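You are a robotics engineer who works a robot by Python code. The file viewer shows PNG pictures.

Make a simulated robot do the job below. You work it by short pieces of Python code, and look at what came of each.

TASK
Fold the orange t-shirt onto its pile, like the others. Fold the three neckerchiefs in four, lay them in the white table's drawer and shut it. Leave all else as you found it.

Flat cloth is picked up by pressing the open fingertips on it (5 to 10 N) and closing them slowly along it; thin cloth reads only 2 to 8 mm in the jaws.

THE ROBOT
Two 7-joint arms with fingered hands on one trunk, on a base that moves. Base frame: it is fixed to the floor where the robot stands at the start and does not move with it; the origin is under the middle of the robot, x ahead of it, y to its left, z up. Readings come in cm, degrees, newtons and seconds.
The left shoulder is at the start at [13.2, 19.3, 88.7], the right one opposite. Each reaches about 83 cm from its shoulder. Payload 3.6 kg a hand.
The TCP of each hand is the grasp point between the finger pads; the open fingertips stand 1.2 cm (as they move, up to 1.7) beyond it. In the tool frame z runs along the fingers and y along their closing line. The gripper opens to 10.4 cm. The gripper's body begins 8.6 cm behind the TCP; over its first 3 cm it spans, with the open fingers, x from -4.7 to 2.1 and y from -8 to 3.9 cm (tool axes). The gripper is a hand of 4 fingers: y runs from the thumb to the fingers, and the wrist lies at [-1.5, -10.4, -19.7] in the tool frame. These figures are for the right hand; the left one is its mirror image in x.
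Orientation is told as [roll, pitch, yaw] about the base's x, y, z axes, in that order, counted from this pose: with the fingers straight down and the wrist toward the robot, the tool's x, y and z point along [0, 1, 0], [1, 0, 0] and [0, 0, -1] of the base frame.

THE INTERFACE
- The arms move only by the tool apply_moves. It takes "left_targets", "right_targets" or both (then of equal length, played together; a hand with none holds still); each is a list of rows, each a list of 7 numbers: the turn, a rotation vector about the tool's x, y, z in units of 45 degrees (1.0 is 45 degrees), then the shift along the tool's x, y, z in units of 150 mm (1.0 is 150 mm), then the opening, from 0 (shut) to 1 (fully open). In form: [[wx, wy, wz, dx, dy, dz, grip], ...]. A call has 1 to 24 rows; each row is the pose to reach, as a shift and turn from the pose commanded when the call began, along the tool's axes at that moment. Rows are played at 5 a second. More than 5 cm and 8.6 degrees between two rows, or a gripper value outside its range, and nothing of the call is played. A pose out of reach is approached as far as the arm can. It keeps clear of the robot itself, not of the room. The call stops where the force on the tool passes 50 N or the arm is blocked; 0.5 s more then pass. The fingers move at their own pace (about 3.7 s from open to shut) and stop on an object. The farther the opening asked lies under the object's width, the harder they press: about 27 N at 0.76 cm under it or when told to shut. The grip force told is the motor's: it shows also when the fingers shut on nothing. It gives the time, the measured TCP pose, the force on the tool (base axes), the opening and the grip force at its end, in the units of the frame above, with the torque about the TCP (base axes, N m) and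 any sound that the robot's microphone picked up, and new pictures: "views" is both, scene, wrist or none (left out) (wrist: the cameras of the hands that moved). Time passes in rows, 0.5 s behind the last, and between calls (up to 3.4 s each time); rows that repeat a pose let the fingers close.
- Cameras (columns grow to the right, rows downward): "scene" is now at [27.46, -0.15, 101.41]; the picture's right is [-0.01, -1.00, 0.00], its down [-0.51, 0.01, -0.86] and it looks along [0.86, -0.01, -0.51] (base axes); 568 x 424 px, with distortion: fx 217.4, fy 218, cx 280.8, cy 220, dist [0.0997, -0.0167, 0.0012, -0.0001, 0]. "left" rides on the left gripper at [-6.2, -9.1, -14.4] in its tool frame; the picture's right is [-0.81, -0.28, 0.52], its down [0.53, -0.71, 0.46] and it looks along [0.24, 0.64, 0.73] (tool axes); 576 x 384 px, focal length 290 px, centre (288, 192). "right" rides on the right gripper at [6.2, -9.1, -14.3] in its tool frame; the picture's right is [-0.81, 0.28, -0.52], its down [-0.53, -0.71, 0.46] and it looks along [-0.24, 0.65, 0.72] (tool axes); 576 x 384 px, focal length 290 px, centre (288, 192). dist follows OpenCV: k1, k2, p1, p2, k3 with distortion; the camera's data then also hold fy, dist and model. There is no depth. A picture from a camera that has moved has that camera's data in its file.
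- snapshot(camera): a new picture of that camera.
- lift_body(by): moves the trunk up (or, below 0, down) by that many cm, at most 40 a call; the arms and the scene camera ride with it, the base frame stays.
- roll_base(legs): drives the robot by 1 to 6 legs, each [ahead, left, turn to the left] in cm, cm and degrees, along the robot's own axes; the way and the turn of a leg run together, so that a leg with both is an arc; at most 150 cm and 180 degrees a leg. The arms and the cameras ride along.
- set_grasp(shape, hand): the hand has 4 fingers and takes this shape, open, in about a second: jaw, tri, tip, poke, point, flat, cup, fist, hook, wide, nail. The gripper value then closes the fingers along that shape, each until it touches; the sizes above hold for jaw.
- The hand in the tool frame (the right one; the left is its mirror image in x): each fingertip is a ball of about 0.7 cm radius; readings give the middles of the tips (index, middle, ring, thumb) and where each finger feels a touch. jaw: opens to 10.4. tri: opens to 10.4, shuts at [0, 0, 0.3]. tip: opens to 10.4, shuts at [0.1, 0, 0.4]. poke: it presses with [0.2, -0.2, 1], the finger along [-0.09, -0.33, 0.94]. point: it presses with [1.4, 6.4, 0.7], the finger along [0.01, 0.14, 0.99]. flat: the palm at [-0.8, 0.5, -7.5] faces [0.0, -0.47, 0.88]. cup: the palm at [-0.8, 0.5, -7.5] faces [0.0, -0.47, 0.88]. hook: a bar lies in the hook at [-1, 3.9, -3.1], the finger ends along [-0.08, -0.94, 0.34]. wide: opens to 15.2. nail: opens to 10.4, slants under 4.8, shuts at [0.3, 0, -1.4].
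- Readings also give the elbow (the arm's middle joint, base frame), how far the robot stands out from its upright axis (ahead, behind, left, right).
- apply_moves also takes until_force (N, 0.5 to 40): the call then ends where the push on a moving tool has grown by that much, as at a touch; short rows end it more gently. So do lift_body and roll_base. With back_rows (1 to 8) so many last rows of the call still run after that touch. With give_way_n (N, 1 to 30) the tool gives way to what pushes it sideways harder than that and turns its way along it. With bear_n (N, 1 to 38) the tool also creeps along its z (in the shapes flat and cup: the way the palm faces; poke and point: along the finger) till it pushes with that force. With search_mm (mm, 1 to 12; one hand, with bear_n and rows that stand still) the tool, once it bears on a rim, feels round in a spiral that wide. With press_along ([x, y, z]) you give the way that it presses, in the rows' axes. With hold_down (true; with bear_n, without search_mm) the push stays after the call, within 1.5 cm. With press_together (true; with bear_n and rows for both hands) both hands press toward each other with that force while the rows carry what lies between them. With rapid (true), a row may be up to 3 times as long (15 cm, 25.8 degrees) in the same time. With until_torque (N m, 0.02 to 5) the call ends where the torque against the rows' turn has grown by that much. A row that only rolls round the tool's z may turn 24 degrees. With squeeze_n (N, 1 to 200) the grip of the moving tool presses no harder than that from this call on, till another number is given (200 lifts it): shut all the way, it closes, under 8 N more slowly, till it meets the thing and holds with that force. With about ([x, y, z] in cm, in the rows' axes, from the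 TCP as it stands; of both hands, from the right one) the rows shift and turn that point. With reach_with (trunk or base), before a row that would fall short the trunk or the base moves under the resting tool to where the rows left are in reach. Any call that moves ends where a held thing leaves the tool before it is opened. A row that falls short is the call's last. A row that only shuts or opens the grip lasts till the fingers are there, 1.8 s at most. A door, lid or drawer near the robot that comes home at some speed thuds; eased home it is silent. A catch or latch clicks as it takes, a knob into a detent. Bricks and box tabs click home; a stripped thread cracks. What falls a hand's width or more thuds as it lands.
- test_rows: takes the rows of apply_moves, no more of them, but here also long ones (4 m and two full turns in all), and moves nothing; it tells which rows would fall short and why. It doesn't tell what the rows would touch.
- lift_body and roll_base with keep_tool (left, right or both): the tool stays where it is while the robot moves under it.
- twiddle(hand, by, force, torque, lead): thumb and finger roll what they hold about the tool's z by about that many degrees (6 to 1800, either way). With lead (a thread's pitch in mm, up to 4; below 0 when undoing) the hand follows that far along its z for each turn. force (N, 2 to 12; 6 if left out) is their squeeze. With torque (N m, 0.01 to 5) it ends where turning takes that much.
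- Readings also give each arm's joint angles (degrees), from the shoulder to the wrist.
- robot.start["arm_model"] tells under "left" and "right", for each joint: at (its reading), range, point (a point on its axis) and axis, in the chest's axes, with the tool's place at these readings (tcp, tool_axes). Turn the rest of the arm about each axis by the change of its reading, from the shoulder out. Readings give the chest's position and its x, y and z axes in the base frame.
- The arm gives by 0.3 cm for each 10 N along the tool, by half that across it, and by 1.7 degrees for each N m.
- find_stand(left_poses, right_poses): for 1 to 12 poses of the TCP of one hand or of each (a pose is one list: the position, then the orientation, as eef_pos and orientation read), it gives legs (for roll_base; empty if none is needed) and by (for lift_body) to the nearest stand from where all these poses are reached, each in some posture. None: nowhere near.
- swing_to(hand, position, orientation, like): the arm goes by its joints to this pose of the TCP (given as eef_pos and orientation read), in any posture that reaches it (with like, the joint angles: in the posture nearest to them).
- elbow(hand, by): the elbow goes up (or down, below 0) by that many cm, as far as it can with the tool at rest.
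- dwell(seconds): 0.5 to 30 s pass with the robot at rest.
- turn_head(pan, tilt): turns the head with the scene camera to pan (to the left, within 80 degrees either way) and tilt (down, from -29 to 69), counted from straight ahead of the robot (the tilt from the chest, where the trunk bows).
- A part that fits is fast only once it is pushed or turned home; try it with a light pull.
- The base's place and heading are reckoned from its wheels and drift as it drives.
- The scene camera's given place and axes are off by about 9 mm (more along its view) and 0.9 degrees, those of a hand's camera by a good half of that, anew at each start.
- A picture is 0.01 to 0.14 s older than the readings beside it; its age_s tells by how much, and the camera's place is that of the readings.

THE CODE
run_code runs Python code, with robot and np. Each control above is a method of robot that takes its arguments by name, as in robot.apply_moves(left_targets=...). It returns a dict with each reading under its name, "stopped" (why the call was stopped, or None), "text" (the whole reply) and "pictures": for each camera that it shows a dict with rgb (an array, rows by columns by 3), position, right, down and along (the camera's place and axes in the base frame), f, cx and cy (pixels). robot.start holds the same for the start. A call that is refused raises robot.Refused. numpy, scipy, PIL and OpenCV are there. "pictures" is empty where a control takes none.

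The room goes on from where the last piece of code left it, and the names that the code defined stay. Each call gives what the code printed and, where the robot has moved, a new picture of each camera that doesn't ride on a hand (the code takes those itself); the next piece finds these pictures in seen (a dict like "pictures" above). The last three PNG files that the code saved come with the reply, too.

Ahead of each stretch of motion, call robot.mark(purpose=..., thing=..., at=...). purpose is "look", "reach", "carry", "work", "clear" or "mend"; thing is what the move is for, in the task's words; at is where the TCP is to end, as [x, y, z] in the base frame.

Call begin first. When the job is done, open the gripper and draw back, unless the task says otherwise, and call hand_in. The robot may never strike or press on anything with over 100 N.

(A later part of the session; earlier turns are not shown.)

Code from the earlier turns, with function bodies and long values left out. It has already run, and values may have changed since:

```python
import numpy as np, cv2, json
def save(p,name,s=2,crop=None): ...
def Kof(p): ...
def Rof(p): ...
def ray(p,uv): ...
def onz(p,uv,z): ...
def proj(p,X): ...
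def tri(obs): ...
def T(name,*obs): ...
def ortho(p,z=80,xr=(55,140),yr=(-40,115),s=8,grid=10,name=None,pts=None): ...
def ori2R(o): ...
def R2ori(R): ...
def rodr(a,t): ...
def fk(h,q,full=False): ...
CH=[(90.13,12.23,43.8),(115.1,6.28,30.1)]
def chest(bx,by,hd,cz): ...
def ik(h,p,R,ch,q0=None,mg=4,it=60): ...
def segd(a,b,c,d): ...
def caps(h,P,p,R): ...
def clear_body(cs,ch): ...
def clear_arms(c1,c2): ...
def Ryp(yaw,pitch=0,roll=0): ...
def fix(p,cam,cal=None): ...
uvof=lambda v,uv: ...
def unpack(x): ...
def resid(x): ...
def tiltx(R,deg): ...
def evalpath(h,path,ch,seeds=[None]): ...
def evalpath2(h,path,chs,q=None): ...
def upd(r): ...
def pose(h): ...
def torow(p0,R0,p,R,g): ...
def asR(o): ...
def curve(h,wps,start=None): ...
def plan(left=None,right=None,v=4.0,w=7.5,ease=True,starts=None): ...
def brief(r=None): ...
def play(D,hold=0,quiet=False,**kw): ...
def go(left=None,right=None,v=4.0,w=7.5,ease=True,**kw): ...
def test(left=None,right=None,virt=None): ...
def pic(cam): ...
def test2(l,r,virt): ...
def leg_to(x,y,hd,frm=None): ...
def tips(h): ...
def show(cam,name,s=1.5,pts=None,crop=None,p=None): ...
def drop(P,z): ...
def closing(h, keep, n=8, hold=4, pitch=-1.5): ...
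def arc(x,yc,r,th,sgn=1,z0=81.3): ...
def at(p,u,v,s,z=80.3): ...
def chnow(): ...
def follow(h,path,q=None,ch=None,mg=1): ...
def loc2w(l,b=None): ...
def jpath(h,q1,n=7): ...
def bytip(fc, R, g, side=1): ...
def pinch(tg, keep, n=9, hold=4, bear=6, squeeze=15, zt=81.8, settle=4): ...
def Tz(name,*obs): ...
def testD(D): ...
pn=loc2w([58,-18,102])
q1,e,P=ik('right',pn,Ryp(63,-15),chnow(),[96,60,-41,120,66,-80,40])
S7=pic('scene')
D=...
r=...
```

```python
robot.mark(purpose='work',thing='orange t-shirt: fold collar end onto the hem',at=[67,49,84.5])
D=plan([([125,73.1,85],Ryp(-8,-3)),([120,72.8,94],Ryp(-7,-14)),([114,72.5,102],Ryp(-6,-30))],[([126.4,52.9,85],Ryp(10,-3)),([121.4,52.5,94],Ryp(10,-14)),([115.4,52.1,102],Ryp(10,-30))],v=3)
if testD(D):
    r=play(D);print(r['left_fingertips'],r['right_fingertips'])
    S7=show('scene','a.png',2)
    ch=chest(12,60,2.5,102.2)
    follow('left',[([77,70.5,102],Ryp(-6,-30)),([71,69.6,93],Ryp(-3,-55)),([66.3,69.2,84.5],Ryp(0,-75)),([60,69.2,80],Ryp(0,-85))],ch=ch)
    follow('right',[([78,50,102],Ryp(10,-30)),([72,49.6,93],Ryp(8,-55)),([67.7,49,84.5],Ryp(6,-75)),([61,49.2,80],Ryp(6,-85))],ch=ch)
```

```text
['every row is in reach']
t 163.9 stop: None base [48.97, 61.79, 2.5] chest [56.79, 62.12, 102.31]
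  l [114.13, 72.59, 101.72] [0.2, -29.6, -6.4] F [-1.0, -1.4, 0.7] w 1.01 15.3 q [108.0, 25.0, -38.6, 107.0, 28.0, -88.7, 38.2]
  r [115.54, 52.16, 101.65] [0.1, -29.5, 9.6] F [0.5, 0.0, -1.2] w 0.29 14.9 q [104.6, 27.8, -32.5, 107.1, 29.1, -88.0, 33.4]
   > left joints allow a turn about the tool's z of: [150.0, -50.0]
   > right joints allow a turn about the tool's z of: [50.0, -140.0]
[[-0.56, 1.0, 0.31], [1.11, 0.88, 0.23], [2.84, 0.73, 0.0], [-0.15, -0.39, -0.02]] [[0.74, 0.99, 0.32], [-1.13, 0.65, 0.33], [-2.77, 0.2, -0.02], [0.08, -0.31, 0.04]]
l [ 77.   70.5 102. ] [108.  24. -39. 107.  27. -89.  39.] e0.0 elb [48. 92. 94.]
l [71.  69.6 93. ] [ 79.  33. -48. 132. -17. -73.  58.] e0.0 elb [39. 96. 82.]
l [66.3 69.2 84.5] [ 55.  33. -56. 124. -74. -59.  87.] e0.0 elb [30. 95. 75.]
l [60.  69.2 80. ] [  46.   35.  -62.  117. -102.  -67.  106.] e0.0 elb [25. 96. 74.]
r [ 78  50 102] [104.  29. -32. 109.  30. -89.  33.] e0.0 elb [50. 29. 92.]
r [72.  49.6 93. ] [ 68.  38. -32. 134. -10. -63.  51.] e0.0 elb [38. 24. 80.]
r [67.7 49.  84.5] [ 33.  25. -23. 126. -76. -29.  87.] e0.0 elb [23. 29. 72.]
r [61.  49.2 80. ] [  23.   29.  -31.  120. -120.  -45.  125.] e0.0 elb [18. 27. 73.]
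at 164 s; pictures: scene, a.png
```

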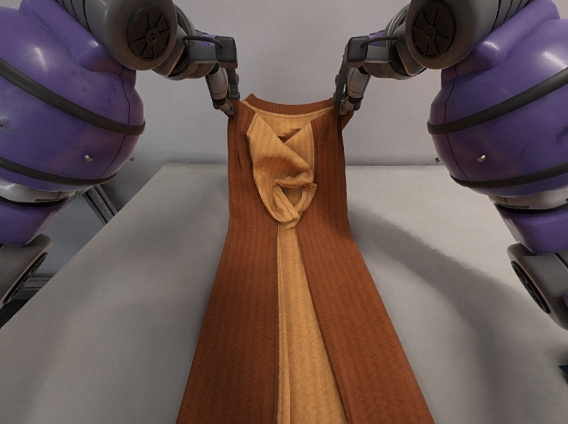

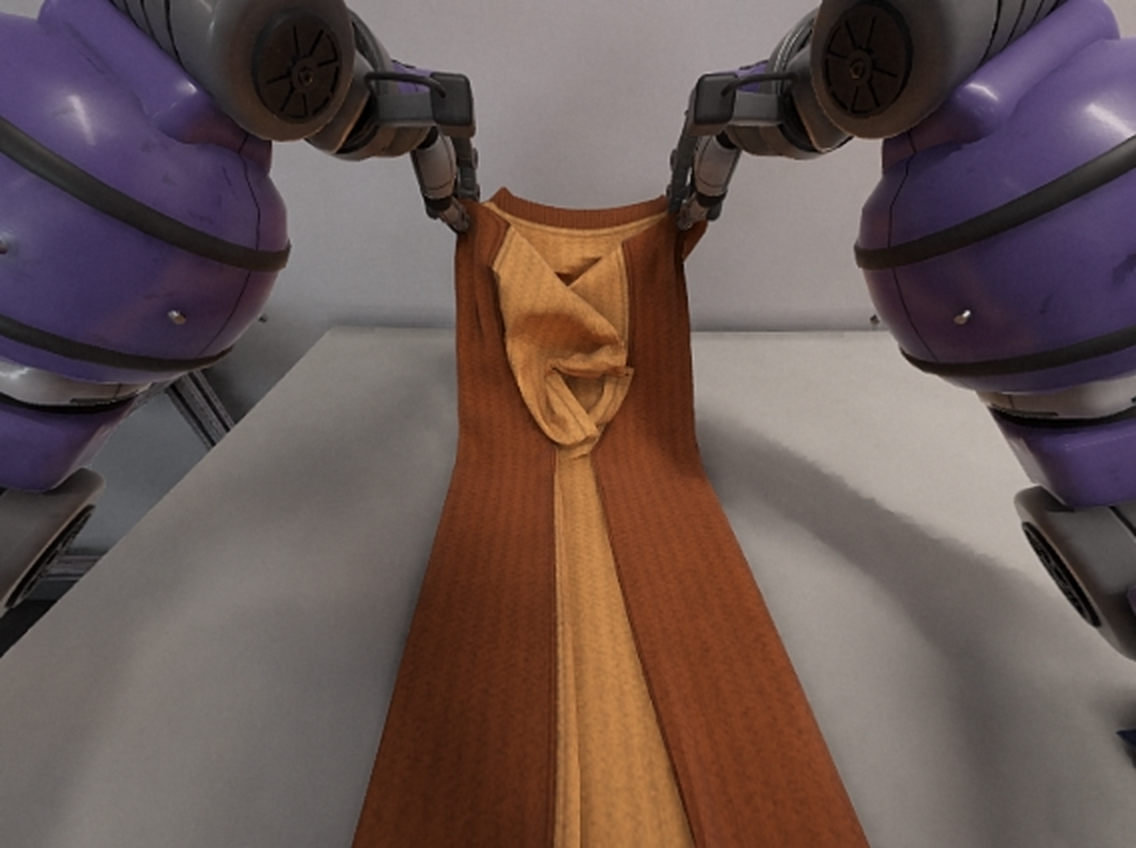

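```python
r=upd(robot.roll_base(legs=[[-38.5,-0.6,0]]));brief(r)
S7=show('scene','a.png',2)
D=plan([([71,69.8,93.5],Ryp(-4,-50)),([66.5,69.3,85],Ryp(-2,-68))],[([72.4,49.5,93.5],Ryp(8,-50)),([67.9,49.0,85],Ryp(6,-68))],v=3)
follow('right',D['right'][::2]);testD(D)
```

```text
t 170.0 stop: None base [10.39, 59.93, 2.4] chest [18.75, 60.21, 102.3]
  l [76.05, 70.91, 101.61] [0.3, -29.4, -6.2] F [-0.9, -0.9, 0.7] w 1.01 15.2 q [107.9, 25.0, -38.6, 107.0, 28.0, -88.7, 38.2]
  r [77.58, 50.48, 101.56] [0.1, -29.3, 9.9] F [0.6, 0.5, -0.2] w 0.25 15.2 q [104.6, 27.8, -32.5, 107.0, 29.2, -88.0, 33.4]
r [ 76.8   50.31 100.44] [101.  30. -32. 112.  26. -86.  35.] e0.0 elb [48. 28. 91.]
r [73.81 49.72 95.85] [ 84.  36. -33. 127.  10. -75.  44.] e0.0 elb [43. 25. 85.]
r [71.04 49.32 91.11] [ 65.  38. -33. 133. -14. -61.  53.] e0.0 elb [36. 24. 79.]
r [68.5  49.04 86.24] [ 45.  34. -30. 131. -45. -44.  67.] e0.0 elb [28. 25. 75.]
['every row is in reach']
at 170 s; pictures: scene, a.png
```

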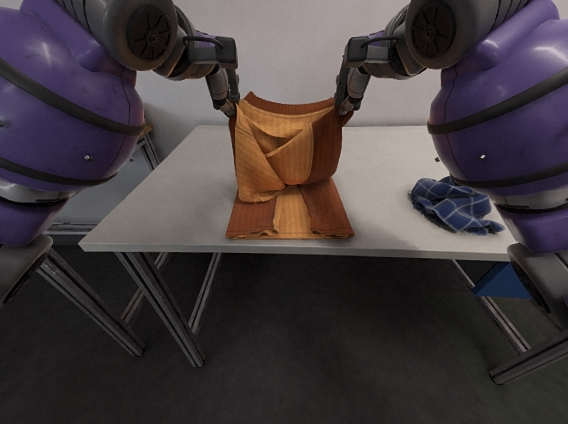

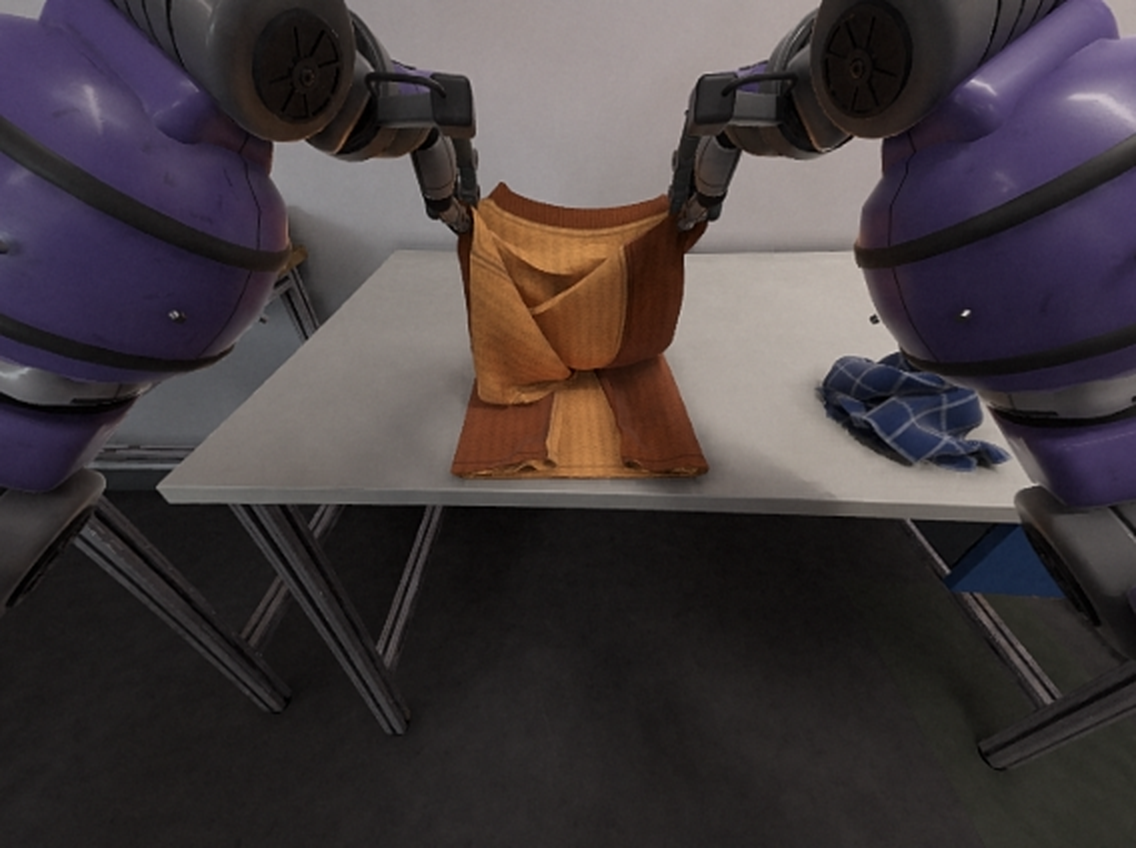

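```python
L7=show('left','left.png',1.5);R7=show('right','right.png',1.5);show('scene','a.png',7,crop=(210,85,370,250),p=S7)
print(at(S7,452,474,2,80.4),at(S7,708,475,2,80.4),at(S7,165,489,2,80),at(S7,1000,499,2,80),at(S7,665,357,2,80.6))
```

```text
[64.44 72.82 80.4 ] [65.49 46.22 80.4 ] [61.92 99.61 80.  ] [64.2  19.92 80.  ] [89.48 47.36 80.6 ]
at 170 s; pictures: left.png, right.png, a.png
```

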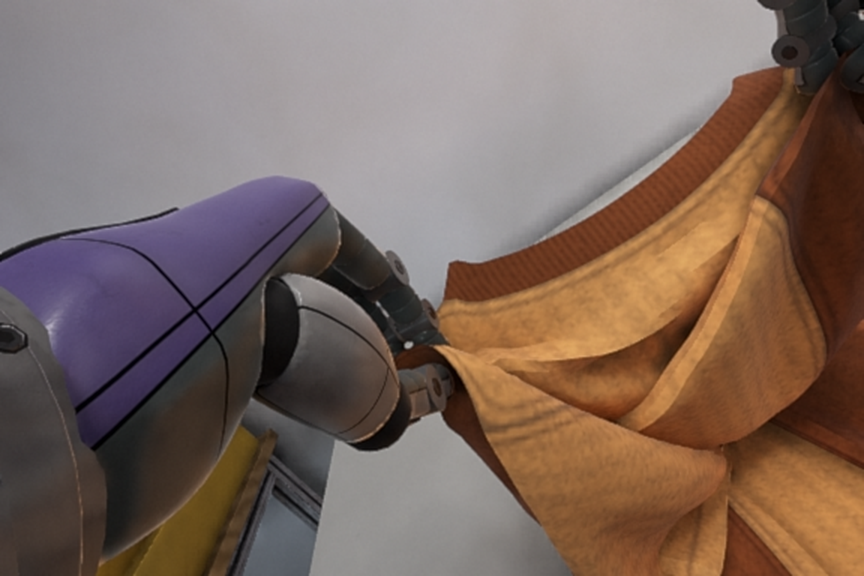

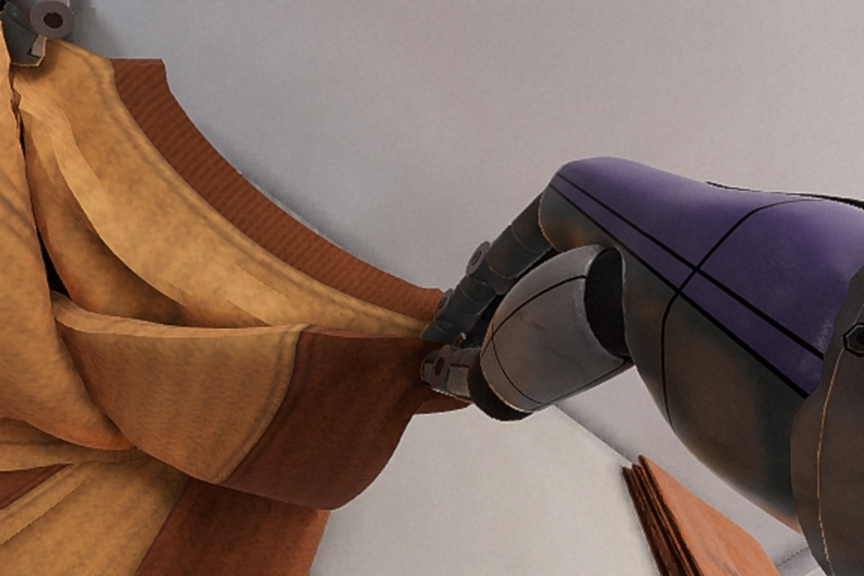

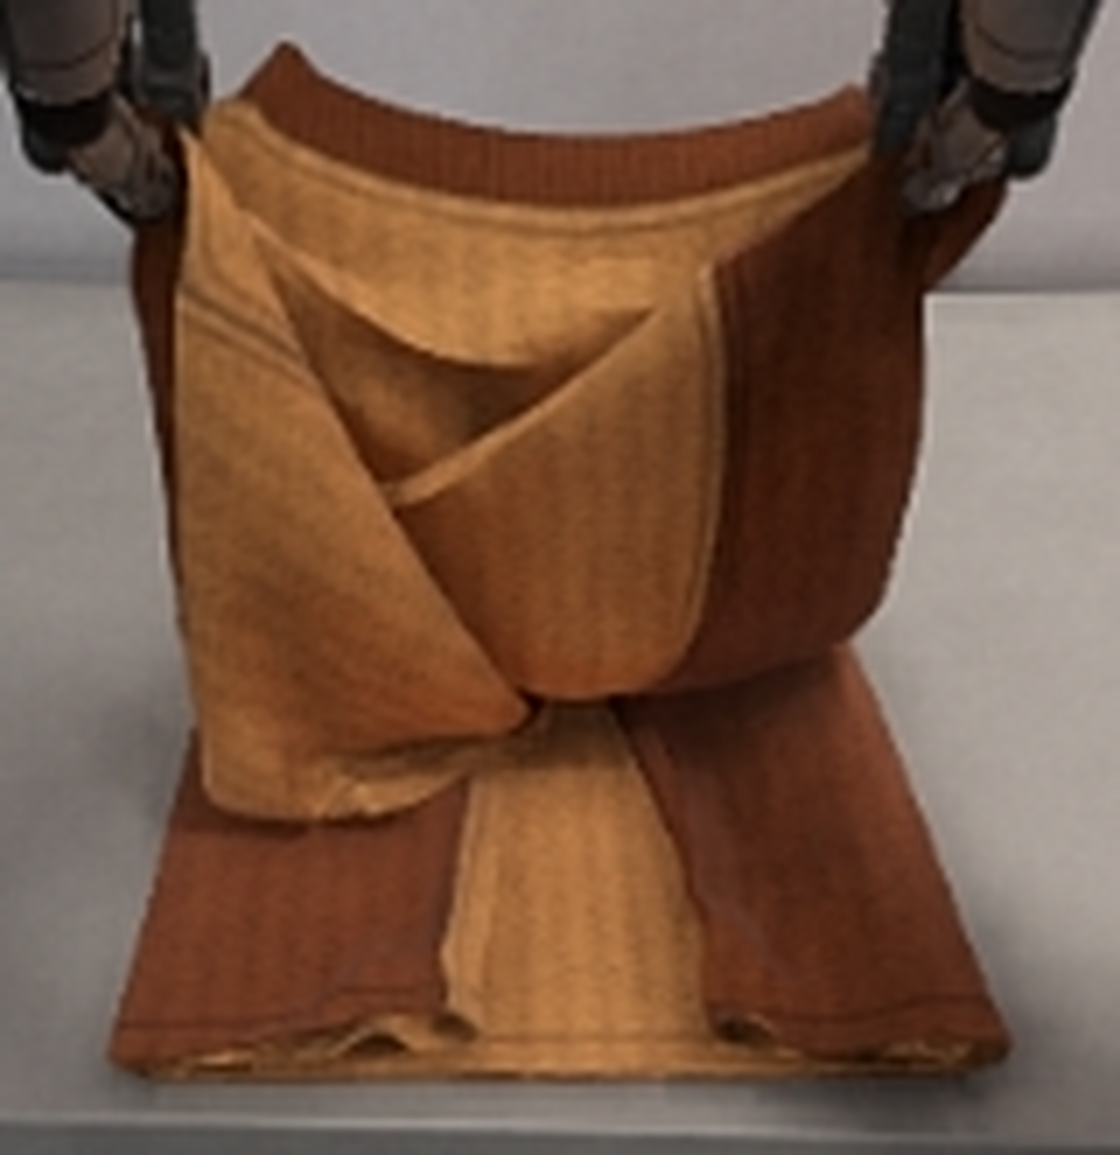

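```python
D=plan([([73,68.3,97],Ryp(-5,-40)),([69.5,68,90.5],Ryp(-3,-56)),([67,69.8,84.6],Ryp(-2,-66))],[([74.3,48,97],Ryp(8,-40)),([70.6,47.6,90.5],Ryp(7,-56)),([68.1,49.2,84.6],Ryp(6,-66))],v=2.5)
if testD(D):
    r=play(D);S7=show('scene','a.png',4,crop=(150,120,430,330));L7=show('left','left.png',1.5);R7=show('right','right.png',1.5)
```

```text
['every row is in reach']
t 173.2 stop: None base [10.29, 60.02, 2.5] chest [18.63, 60.2, 102.29]
  l [66.92, 69.78, 84.66] [0.1, -66.0, -2.1] F [-1.2, -1.6, 2.1] w 0.99 14.8 q [61.2, 36.8, -55.5, 127.3, -54.6, -60.4, 79.4]
  r [68.02, 49.19, 84.62] [0.1, -66.0, 5.9] F [1.0, -0.2, -0.3] w 0.24 14.9 q [40.5, 29.5, -27.1, 129.3, -49.7, -38.9, 67.1]
   > left joints allow a turn about the tool's z of: [310.0, -120.0]
   > right joints allow a turn about the tool's z of: [80.0, -300.0]
at 173 s; pictures: scene, a.png, left.png, right.png
```

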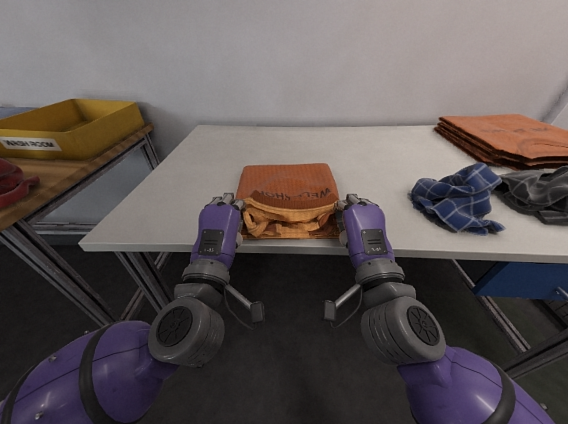

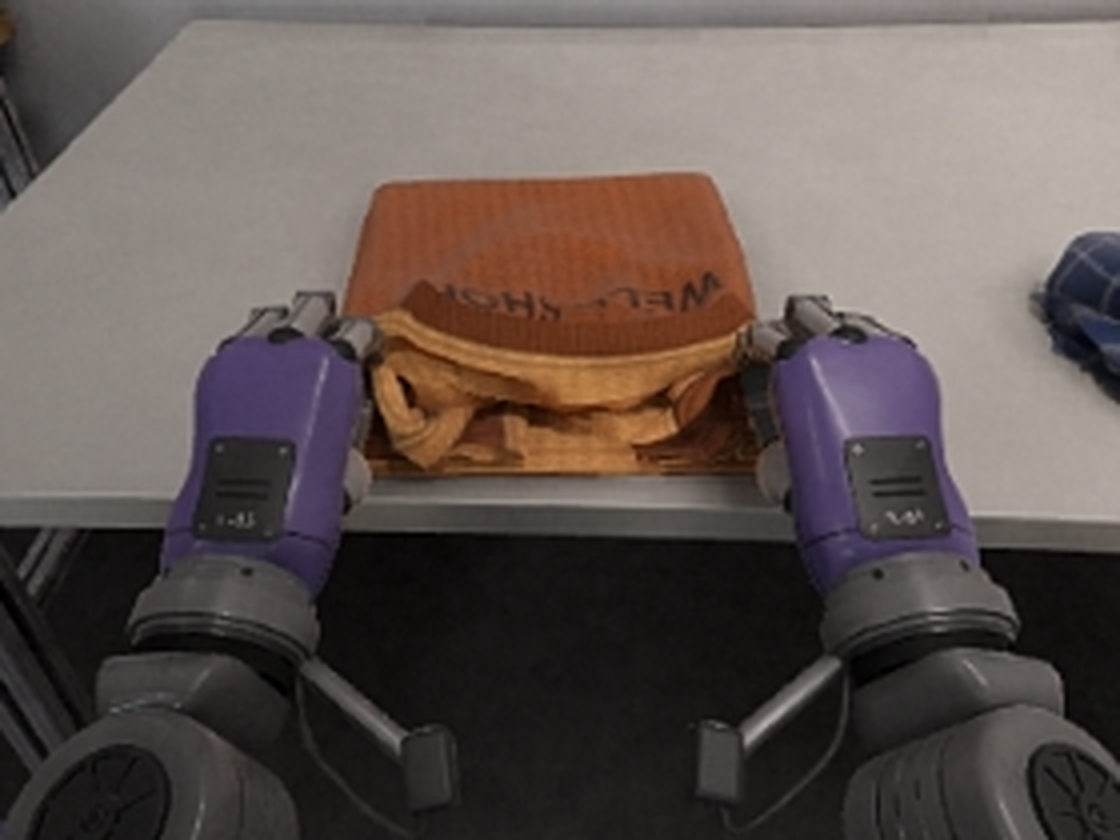

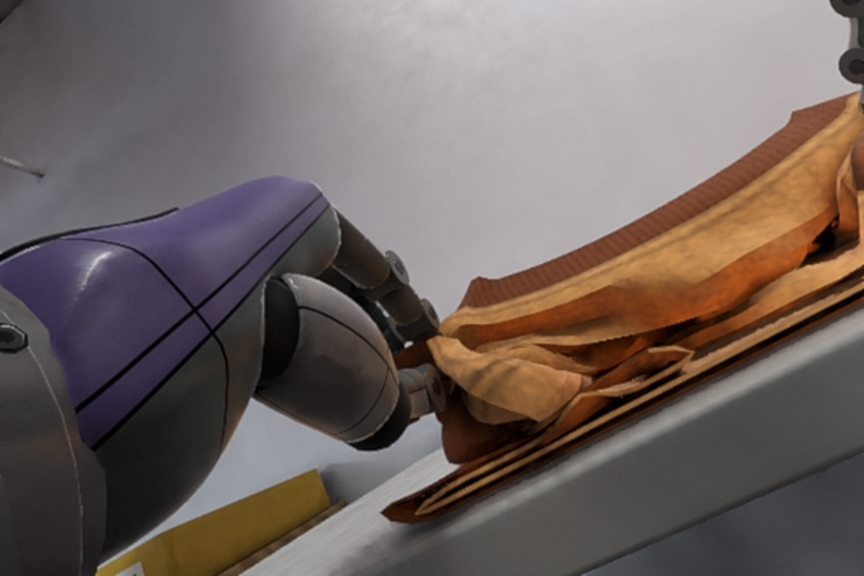

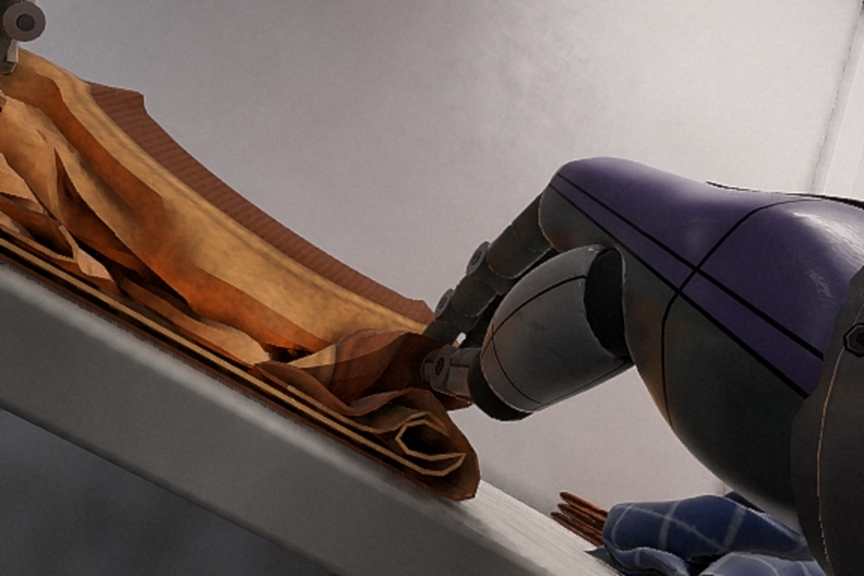

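```python
print(at(S7,380+600,183+480,4,82),at(S7,710+600,172+480,4,82))
D=plan([([65.8,69.9,84.8],Ryp(-2,-88))],[([66.9,49.0,84.8],Ryp(6,-88))],v=2,w=6)
pL,RL,_=D['left'][-1];pR,RR,_=D['right'][-1]
for h,(p,R) in {'left':(pL,RL),'right':(pR,RR)}.items():
    D[h]+=[(p+[-x,0,z],R,g) for x,z,g in [(0,0.3,.12),(0.1,0.6,.2),(0.6,0.7,.28),(1.8,0.6,.3),(3.5,0.3,.33),(5.5,0,.4),(7,-0.3,.48)]]
follow('right',D['right'][::3]);follow('left',D['left'][::3])
if testD(D):
    robot.mark(purpose='clear',thing='orange t-shirt: let go of the collar',at=[60,49,84.5])
    r=play(D);S7=show('scene','a.png',4,crop=(150,120,430,330));L7=show('left','left.png',1.5);R7=show('right','right.png',1.5)
```

```text
[93.49 73.55 82.  ] [96.49 48.23 82.  ]
r [67.88 49.17 84.64] [ 38.  28. -26. 128. -56. -35.  71.] e0.0 elb [25. 28. 73.]
r [67.04 49.02 84.78] [  34.   23.  -24.  118. -111.  -31.  119.] e0.0 elb [22. 30. 72.]
r [66.8 49.  85.4] [  35.   24.  -25.  117. -114.  -35.  123.] e0.0 elb [23. 30. 72.]
r [63.4 49.  85.1] [  29.   25.  -26.  122. -116.  -37.  122.] e0.0 elb [20. 29. 72.]
l [66.78 69.8  84.68] [ 60.  37. -56. 126. -60. -59.  83.] e0.0 elb [30. 97. 77.]
l [65.94 69.89 84.78] [ 56.  35. -57. 116. -91. -59. 105.] e0.0 elb [29. 96. 76.]
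l [65.7 69.9 85.4] [ 57.  35. -58. 115. -94. -60. 108.] e0.0 elb [29. 96. 76.]
l [62.3 69.9 85.1] [ 53.  37. -59. 120. -96. -63. 106.] e0.0 elb [27. 97. 76.]
['every row is in reach']
t 176.2 stop: None base [10.29, 60.02, 2.5] chest [18.63, 60.19, 102.35]
  l [58.79, 69.95, 84.48] [-5.1, -87.8, 3.1] F [-1.3, -1.4, 2.3] w 4.79 0.1 q [49.1, 39.4, -62.2, 123.6, -99.2, -66.5, 104.6]
  r [59.94, 49.0, 84.56] [-6.0, -88.2, 11.9] F [0.9, -0.9, -0.6] w 4.82 0.0 q [24.1, 28.7, -28.2, 125.2, -117.4, -41.8, 121.2]
   > left joints allow a turn about the tool's z of: [90.0, -170.0]
   > right joints allow a turn about the tool's z of: [90.0, -100.0]
at 176 s; pictures: scene, a.png, left.png, right.png
```

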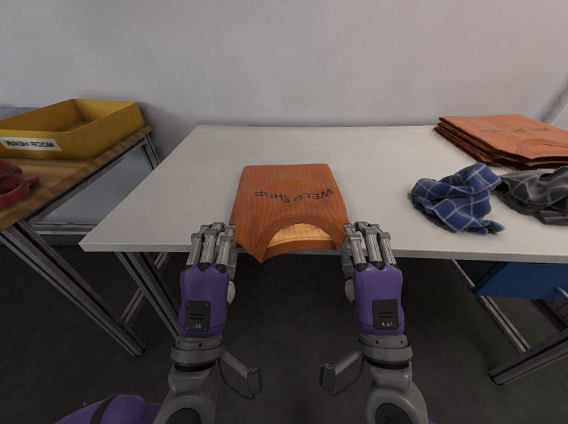

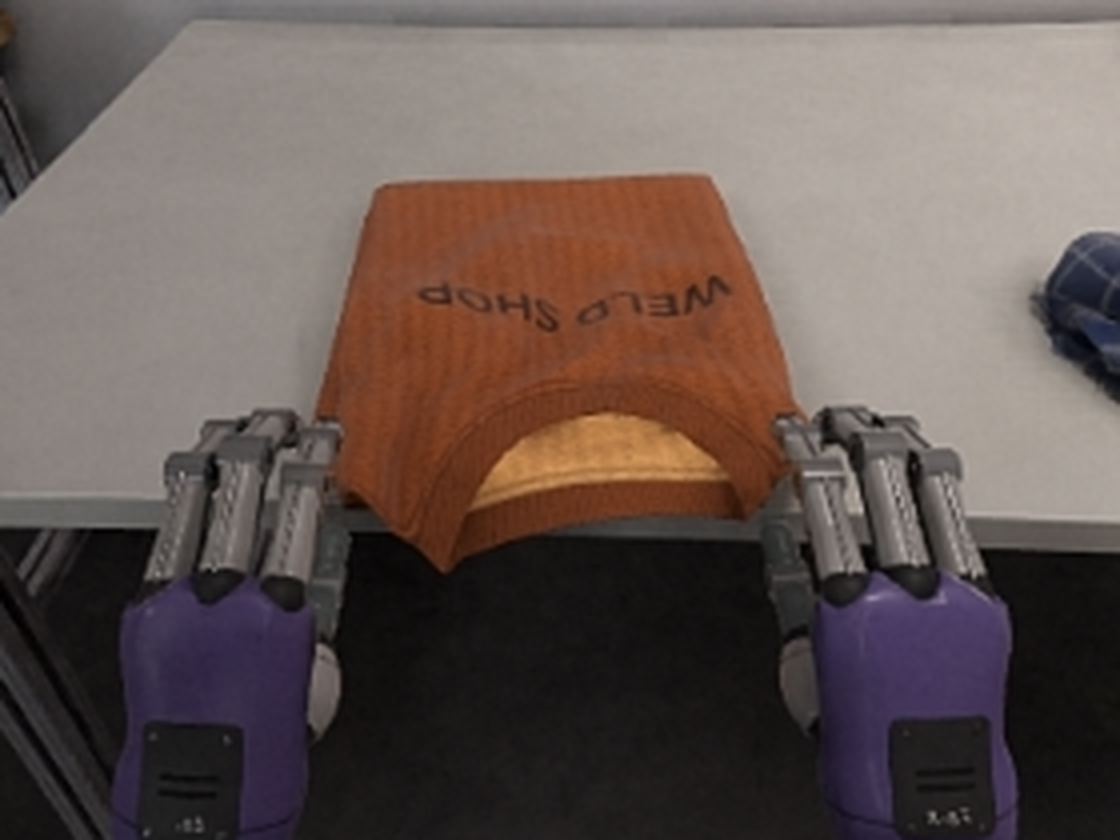

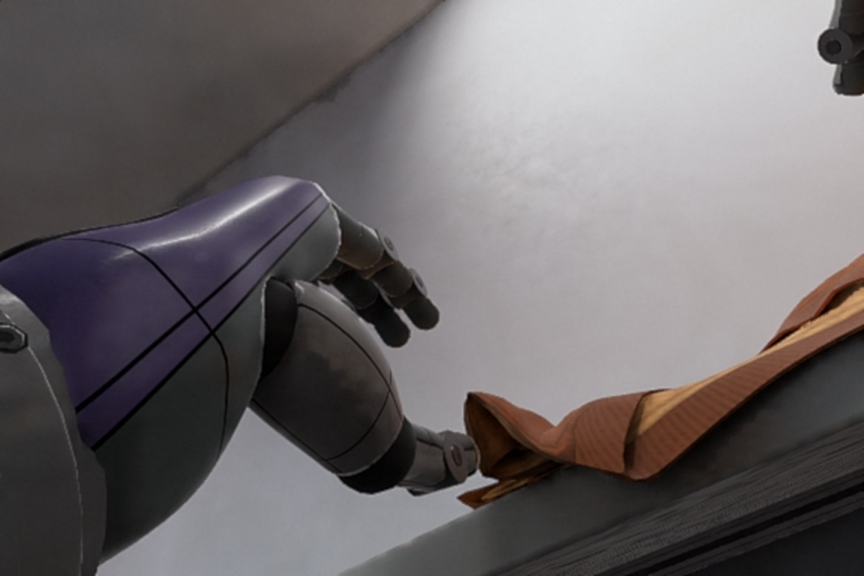

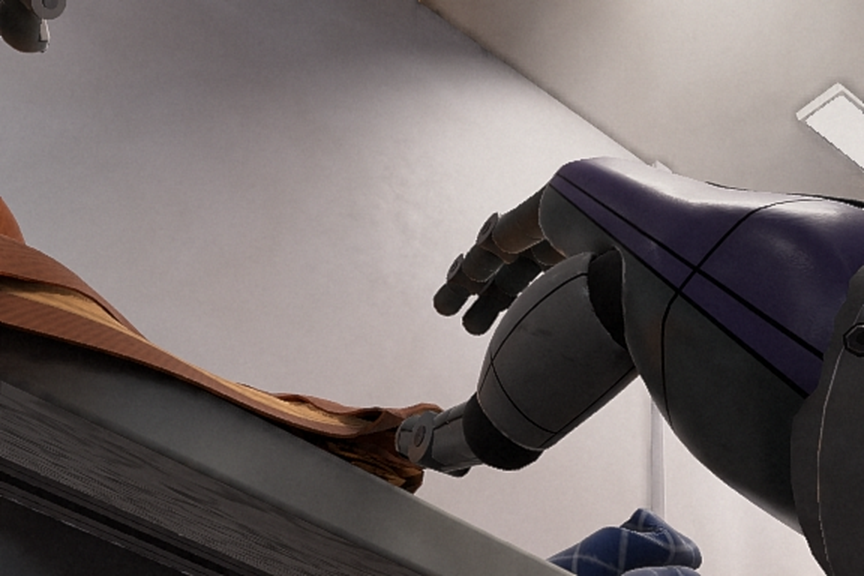

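```python
robot.mark(purpose='work',thing='orange t-shirt: slide the packet to the table edge',at=[59,49,78.5])
RL=Ryp(-1,-35);RR=Ryp(3,-35)
fL=np.array([70.8,69.6,85.5]);fR=np.array([71.8,49.6,85.5])
D=plan([([60,69.9,84],Ryp(-1,-62),.85),(bytip(fL,RL,1),RL,1),(bytip(fL-[0,0,3.4],RL,1),RL,1)],[([61,49.2,84],Ryp(4,-62),.85),(bytip(fR,RR,1),RR,1),(bytip(fR-[0,0,3.4],RR,1),RR,1)],v=2,w=5)
for p,R,g in D['left'][::2]: print(p+R@[0,-(g*5.2+.72),.3],p+R@[0,(g*5.2+.72),.4],g)
follow('right',D['right'][::4])
if testD(D):
    r=play(D);print(tips('left'),tips('right'))
    S7=show('scene','a.png',4,crop=(150,120,430,330));L7=show('left','left.png',1.5)
```

```text
[58.83 69.94 81.07] [59.47 69.94 87.82] 0.513455267900453
[58.4  69.94 80.32] [60.45 69.91 88.23] 0.6472763395022645
[58.04 69.94 79.62] [61.9  69.87 88.37] 0.7810974111040764
[58.09 69.92 79.26] [63.86 69.82 88.09] 0.8756007899452359
[59.8  69.84 79.17] [67.31 69.71 87.33] 0.9283731943294594
[61.13 69.77 78.94] [70.31 69.61 86.09] 0.9811455987136826
[61.05 69.77 76.34] [70.8  69.6  83.05] 1.0
r [59.95 49.02 84.55] [  23.   27.  -27.  127. -114.  -39.  118.] e0.0 elb [17. 28. 73.]
r [60.68 49.17 84.15] [ 21.  20. -21. 140. -58. -31.  61.] e0.0 elb [16. 31. 72.]
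r [64.27 49.29 83.47] [ 42.  26. -26. 141. -23. -62.  41.] e0.0 elb [27. 29. 73.]
r [66.73 49.33 79.98] [ 50.  25. -26. 134. -10. -73.  37.] e0.0 elb [31. 29. 74.]
['every row is in reach']
t 179.7 stop: None base [10.29, 60.02, 2.5] chest [18.62, 60.2, 102.33]
  l [65.75, 69.65, 79.06] [0.3, -35.1, -1.2] F [-0.8, -0.6, 1.5] w 10.19 0.0 q [65.2, 32.0, -48.6, 131.2, -14.0, -77.8, 55.3]
  r [66.73, 49.38, 78.97] [0.3, -35.2, 3.0] F [0.5, 0.0, 0.4] w 10.39 0.0 q [48.8, 25.1, -26.0, 133.6, -11.4, -70.4, 37.8]
   > left joints allow a turn about the tool's z of: [310.0, -90.0]
   > right joints allow a turn about the tool's z of: [70.0, -300.0]
[[70.76 69.01 82.21]
 [70.88 70.62 82.17]
 [70.66 72.41 82.44]
 [60.95 69.75 75.45]] [[71.64 50.23 82.1 ]
 [71.94 48.54 82.11]
 [71.73 46.84 82.39]
 [62.06 49.19 75.41]]
at 180 s; pictures: scene, a.png, left.png
```

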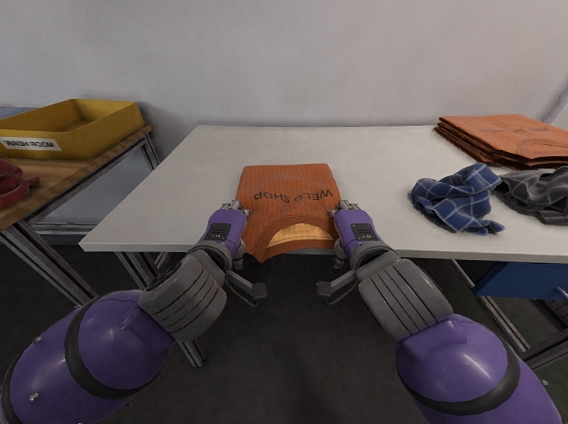

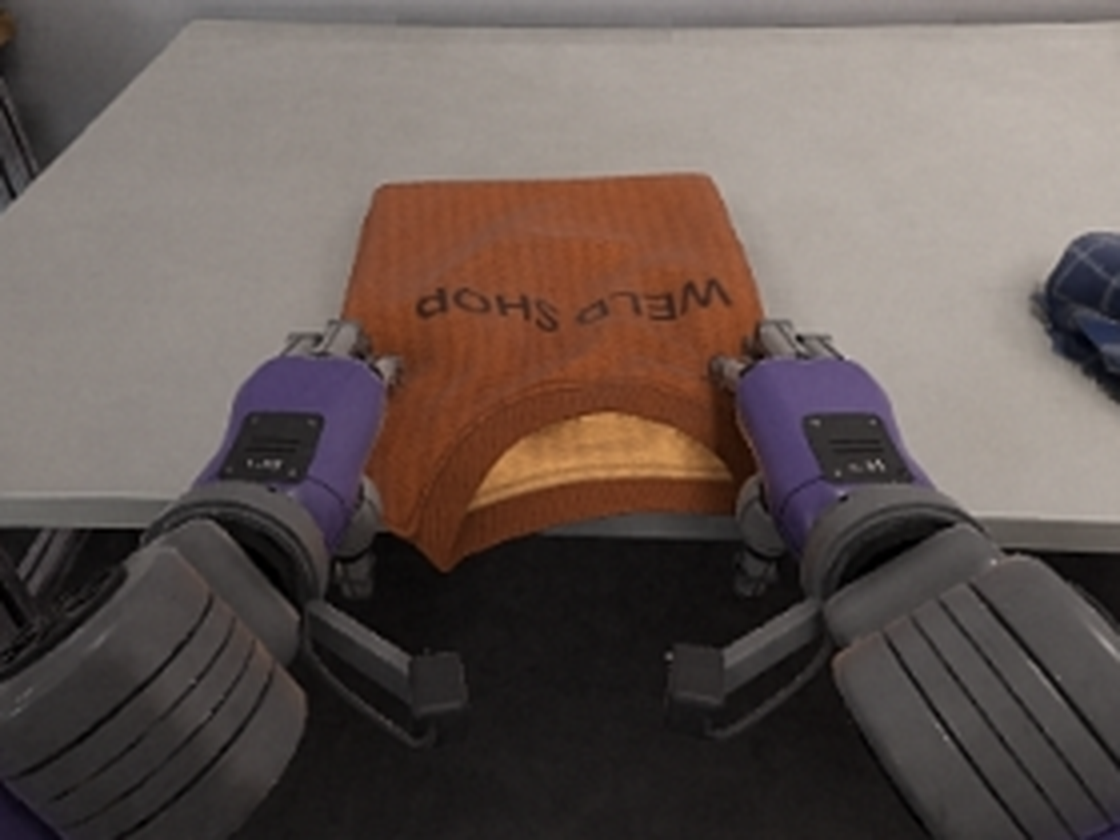

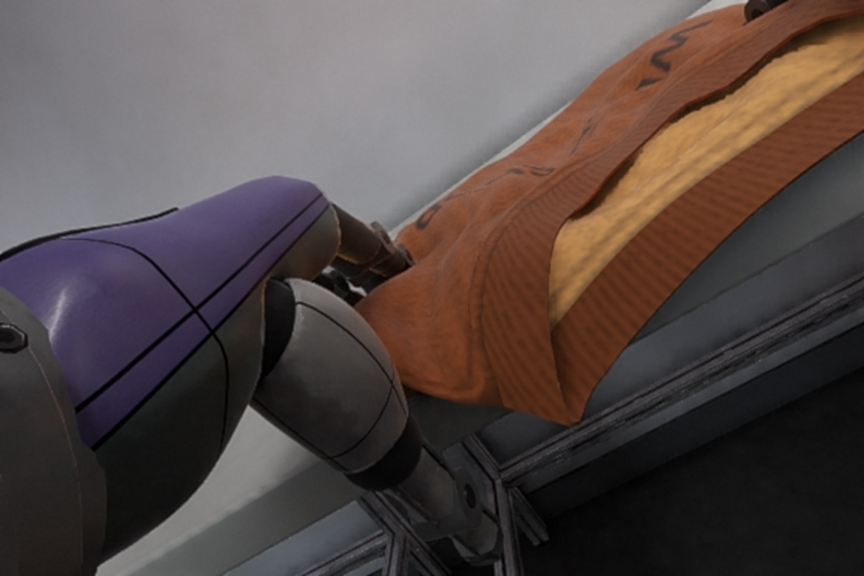

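```python
pL,RL=pose('left');pR,RR=pose('right')
dn=list(RL.T@np.array([0,0,-1.]));print(dn,RR.T@np.array([0,0,-1.]))
xs=[0,0,0,0,0,0.5,1.5,2.6,3.7,4.8,5.7,6.3]
r=play({'left':[(pL-[x,0,0],RL,1) for x in xs],'right':[(pR-[x,0,0],RR,1) for x in xs]},bear_n=3,press_along=dn)
print(tips('left'),tips('right'))
S7=show('scene','a.png',4,crop=(150,120,430,330));L7=show('left','left.png',1.5);R7=show('right','right.png',1.5)
```

```text
[np.float64(-0.004283802329123572), np.float64(-0.5750052520432786), np.float64(0.8181385024311291)] [-0.   -0.58  0.82]
t 183.1 stop: None base [10.29, 60.02, 2.5] chest [18.62, 60.2, 102.33]
  l [59.45, 69.67, 78.65] [0.2, -35.2, -1.2] F [-0.3, -0.7, 2.5] w 10.08 0.1 q [57.2, 34.1, -50.6, 142.2, -21.4, -83.2, 55.4]
  r [60.8, 49.38, 78.52] [0.4, -35.2, 2.9] F [1.5, 0.2, 3.5] w 10.16 0.1 q [39.0, 26.1, -26.9, 144.0, -17.6, -72.7, 38.4]
   > right hand out of reach, approached as far as the arm can: row 12 (row 12: joint 4 at its end (1 is at the shoulder); short by 0.3 cm and 0.0 degrees)
   > left joints allow a turn about the tool's z of: [320.0, -80.0]
   > right joints allow a turn about the tool's z of: [70.0, 0.0]
[[64.29 68.95 81.84]
 [64.58 70.64 81.77]
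 [64.36 72.43 82.03]
 [54.66 69.77 75.04]] [[65.83 50.18 81.69]
 [65.88 48.52 81.62]
 [65.79 46.83 81.94]
 [56.13 49.19 74.97]]
at 184 s; pictures: scene, a.png, left.png, right.png
```

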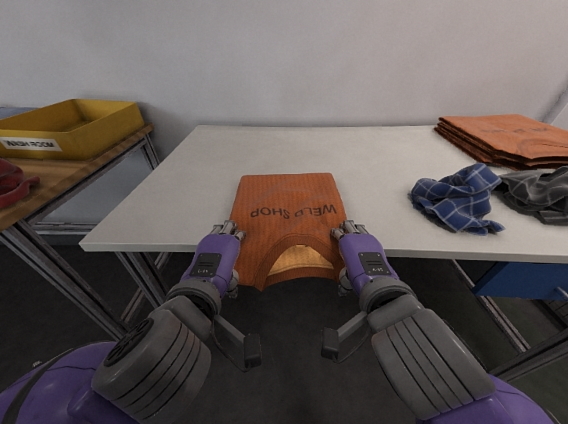

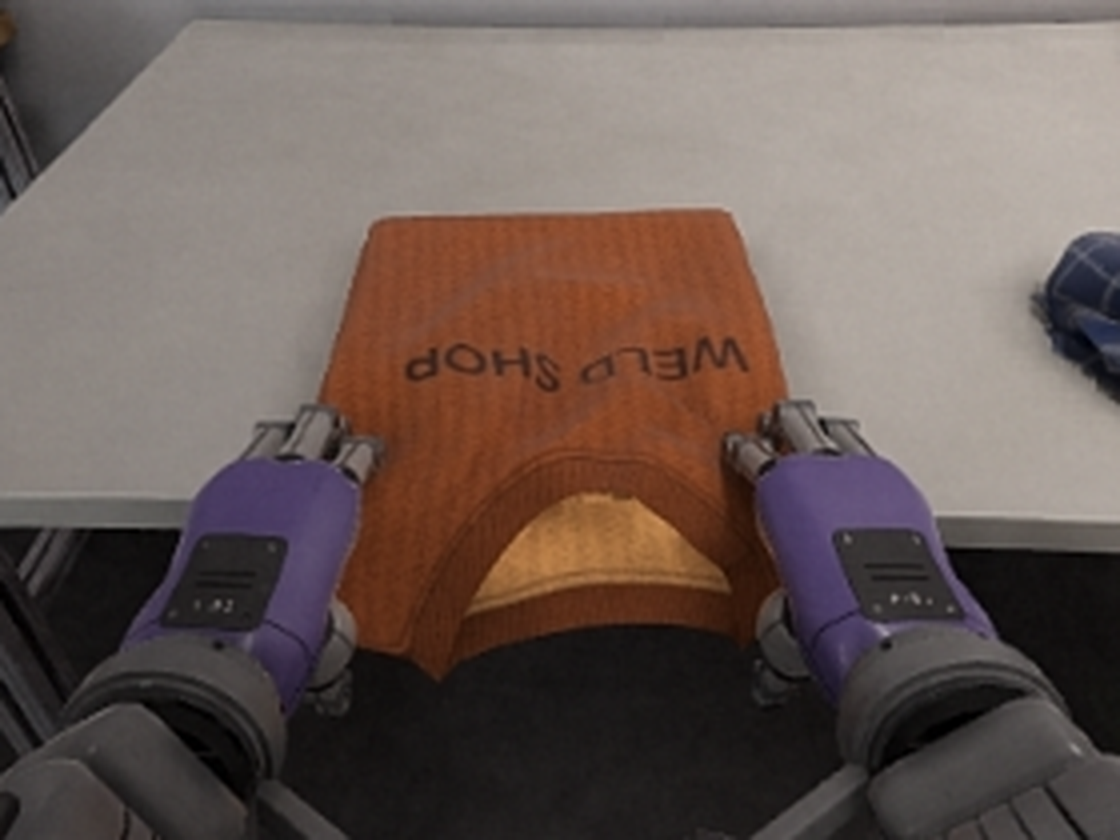

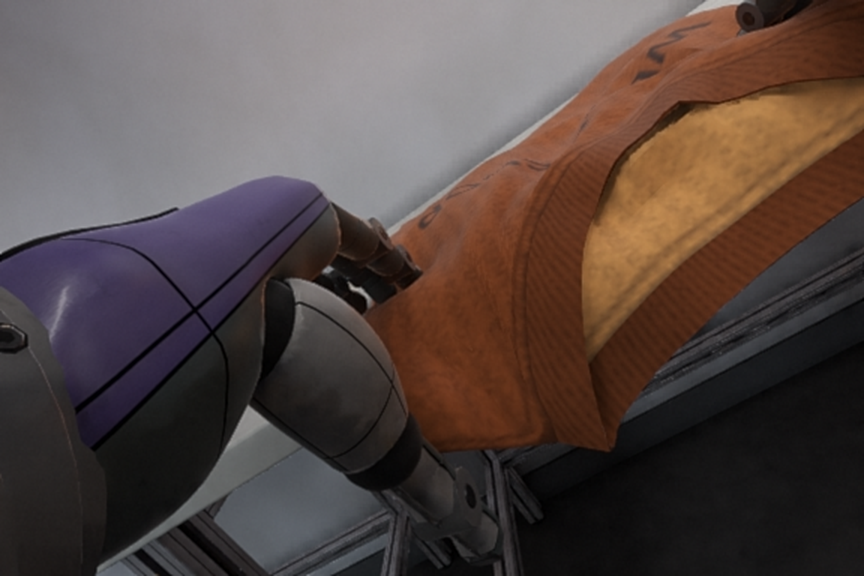

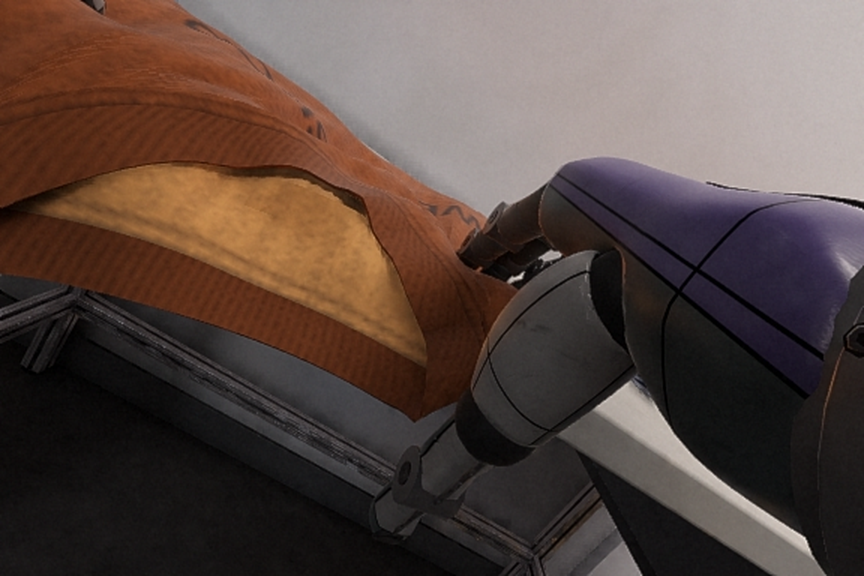

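```python
robot.mark(purpose='reach',thing='orange t-shirt: near edge of the folded packet',at=[61.4,49.2,80.4])
D=plan([([59.2,69.8,79.8],Ryp(-1,-48),1),([60.0,69.9,80.4],Ryp(-1,-70),.9),([60.6,69.9,80.4],Ryp(-1,-80),.7)],[([60.6,49.3,79.8],Ryp(3,-48),1),([61,49.2,80.4],Ryp(3,-70),.9),([61.4,49.2,80.4],Ryp(3,-80),.7)],v=2,w=6)
for p,R,g in D['right'][::2]: print(p+R@[0,-(g*5.2+.72),.3],p+R@[0,(g*5.2+.72),.4],g)
if testD(D):
    r=play(D);L7=show('left','left.png',3,crop=(200,140,480,384));R7=show('right','right.png',3,crop=(100,140,380,384))
```

```text
[56.25 49.14 74.99] [65.63 49.61 82.2 ] 1.0
[56.98 49.1  75.2 ] [64.75 49.51 84.05] 0.9945596167215298
[58.24 49.1  75.22] [63.88 49.39 84.96] 0.9436453759302293
[59.68 49.13 75.34] [63.08 49.31 85.24] 0.8680169946112887
[60.94 49.18 76.05] [62.55 49.26 84.62] 0.7
['right hand would fall short: row 1 (row 1: joint 4 at its end (1 is at the shoulder); short by 0.5 cm and 3.0 degrees; another posture of the arm reaches the last pose; with reach_with the robot looks for a place from which the rows are in reach)']
at 184 s; pictures: scene
```

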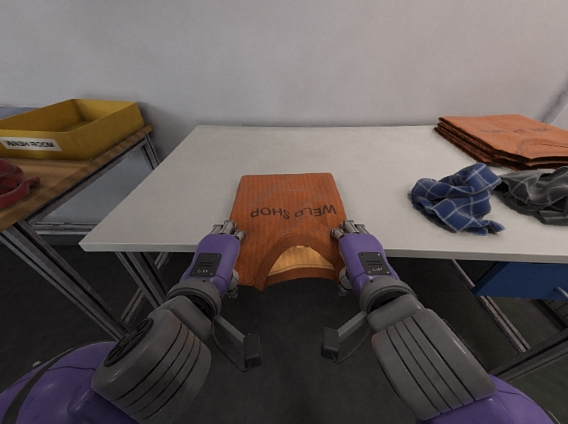

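```python
r=upd(robot.lift_body(by=8,keep_tool='both'));brief(r)
D=plan([([59.2,69.8,79.8],Ryp(-1,-48),1),([60.0,69.9,80.4],Ryp(-1,-70),.9),([60.6,69.9,80.4],Ryp(-1,-80),.7)],[([60.6,49.3,79.8],Ryp(3,-48),1),([61,49.2,80.4],Ryp(3,-70),.9),([61.4,49.2,80.4],Ryp(3,-80),.7)],v=2,w=6)
if testD(D):
    r=play(D);L7=show('left','left.png',3,crop=(200,140,480,384));R7=show('right','right.png',3,crop=(100,140,380,384))
```

```text
t 187.1 stop: None base [10.29, 60.02, 2.5] chest [17.04, 60.13, 109.68]
  l [59.37, 69.61, 78.84] [0.1, -35.6, -1.1] F [-1.8, -0.3, 5.4] w 10.16 0.2 q [48.4, 36.2, -54.8, 130.8, -30.4, -70.5, 65.6]
  r [60.64, 49.37, 78.74] [0.3, -35.5, 3.0] F [1.7, 0.7, 5.9] w 10.11 0.0 q [28.5, 26.6, -28.1, 132.4, -25.8, -57.0, 46.5]
['every row is in reach']
t 189.6 stop: None base [10.29, 60.02, 2.5] chest [17.05, 60.13, 109.94]
  l [60.67, 69.92, 80.25] [-0.6, -79.9, -0.6] F [-1.6, -1.3, 2.2] w 7.74 1.3 q [42.3, 32.2, -60.9, 102.4, -103.0, -65.4, 118.2]
  r [61.45, 49.22, 80.04] [-1.7, -79.2, 4.5] F [1.0, -0.4, -0.6] w 7.46 7.0 q [22.8, 22.7, -31.2, 104.7, -122.8, -46.3, 129.6]
   > left joints allow a turn about the tool's z of: [260.0, -150.0]
   > right joints allow a turn about the tool's z of: [70.0, -150.0]
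at 190 s; pictures: scene, left.png, right.png
```

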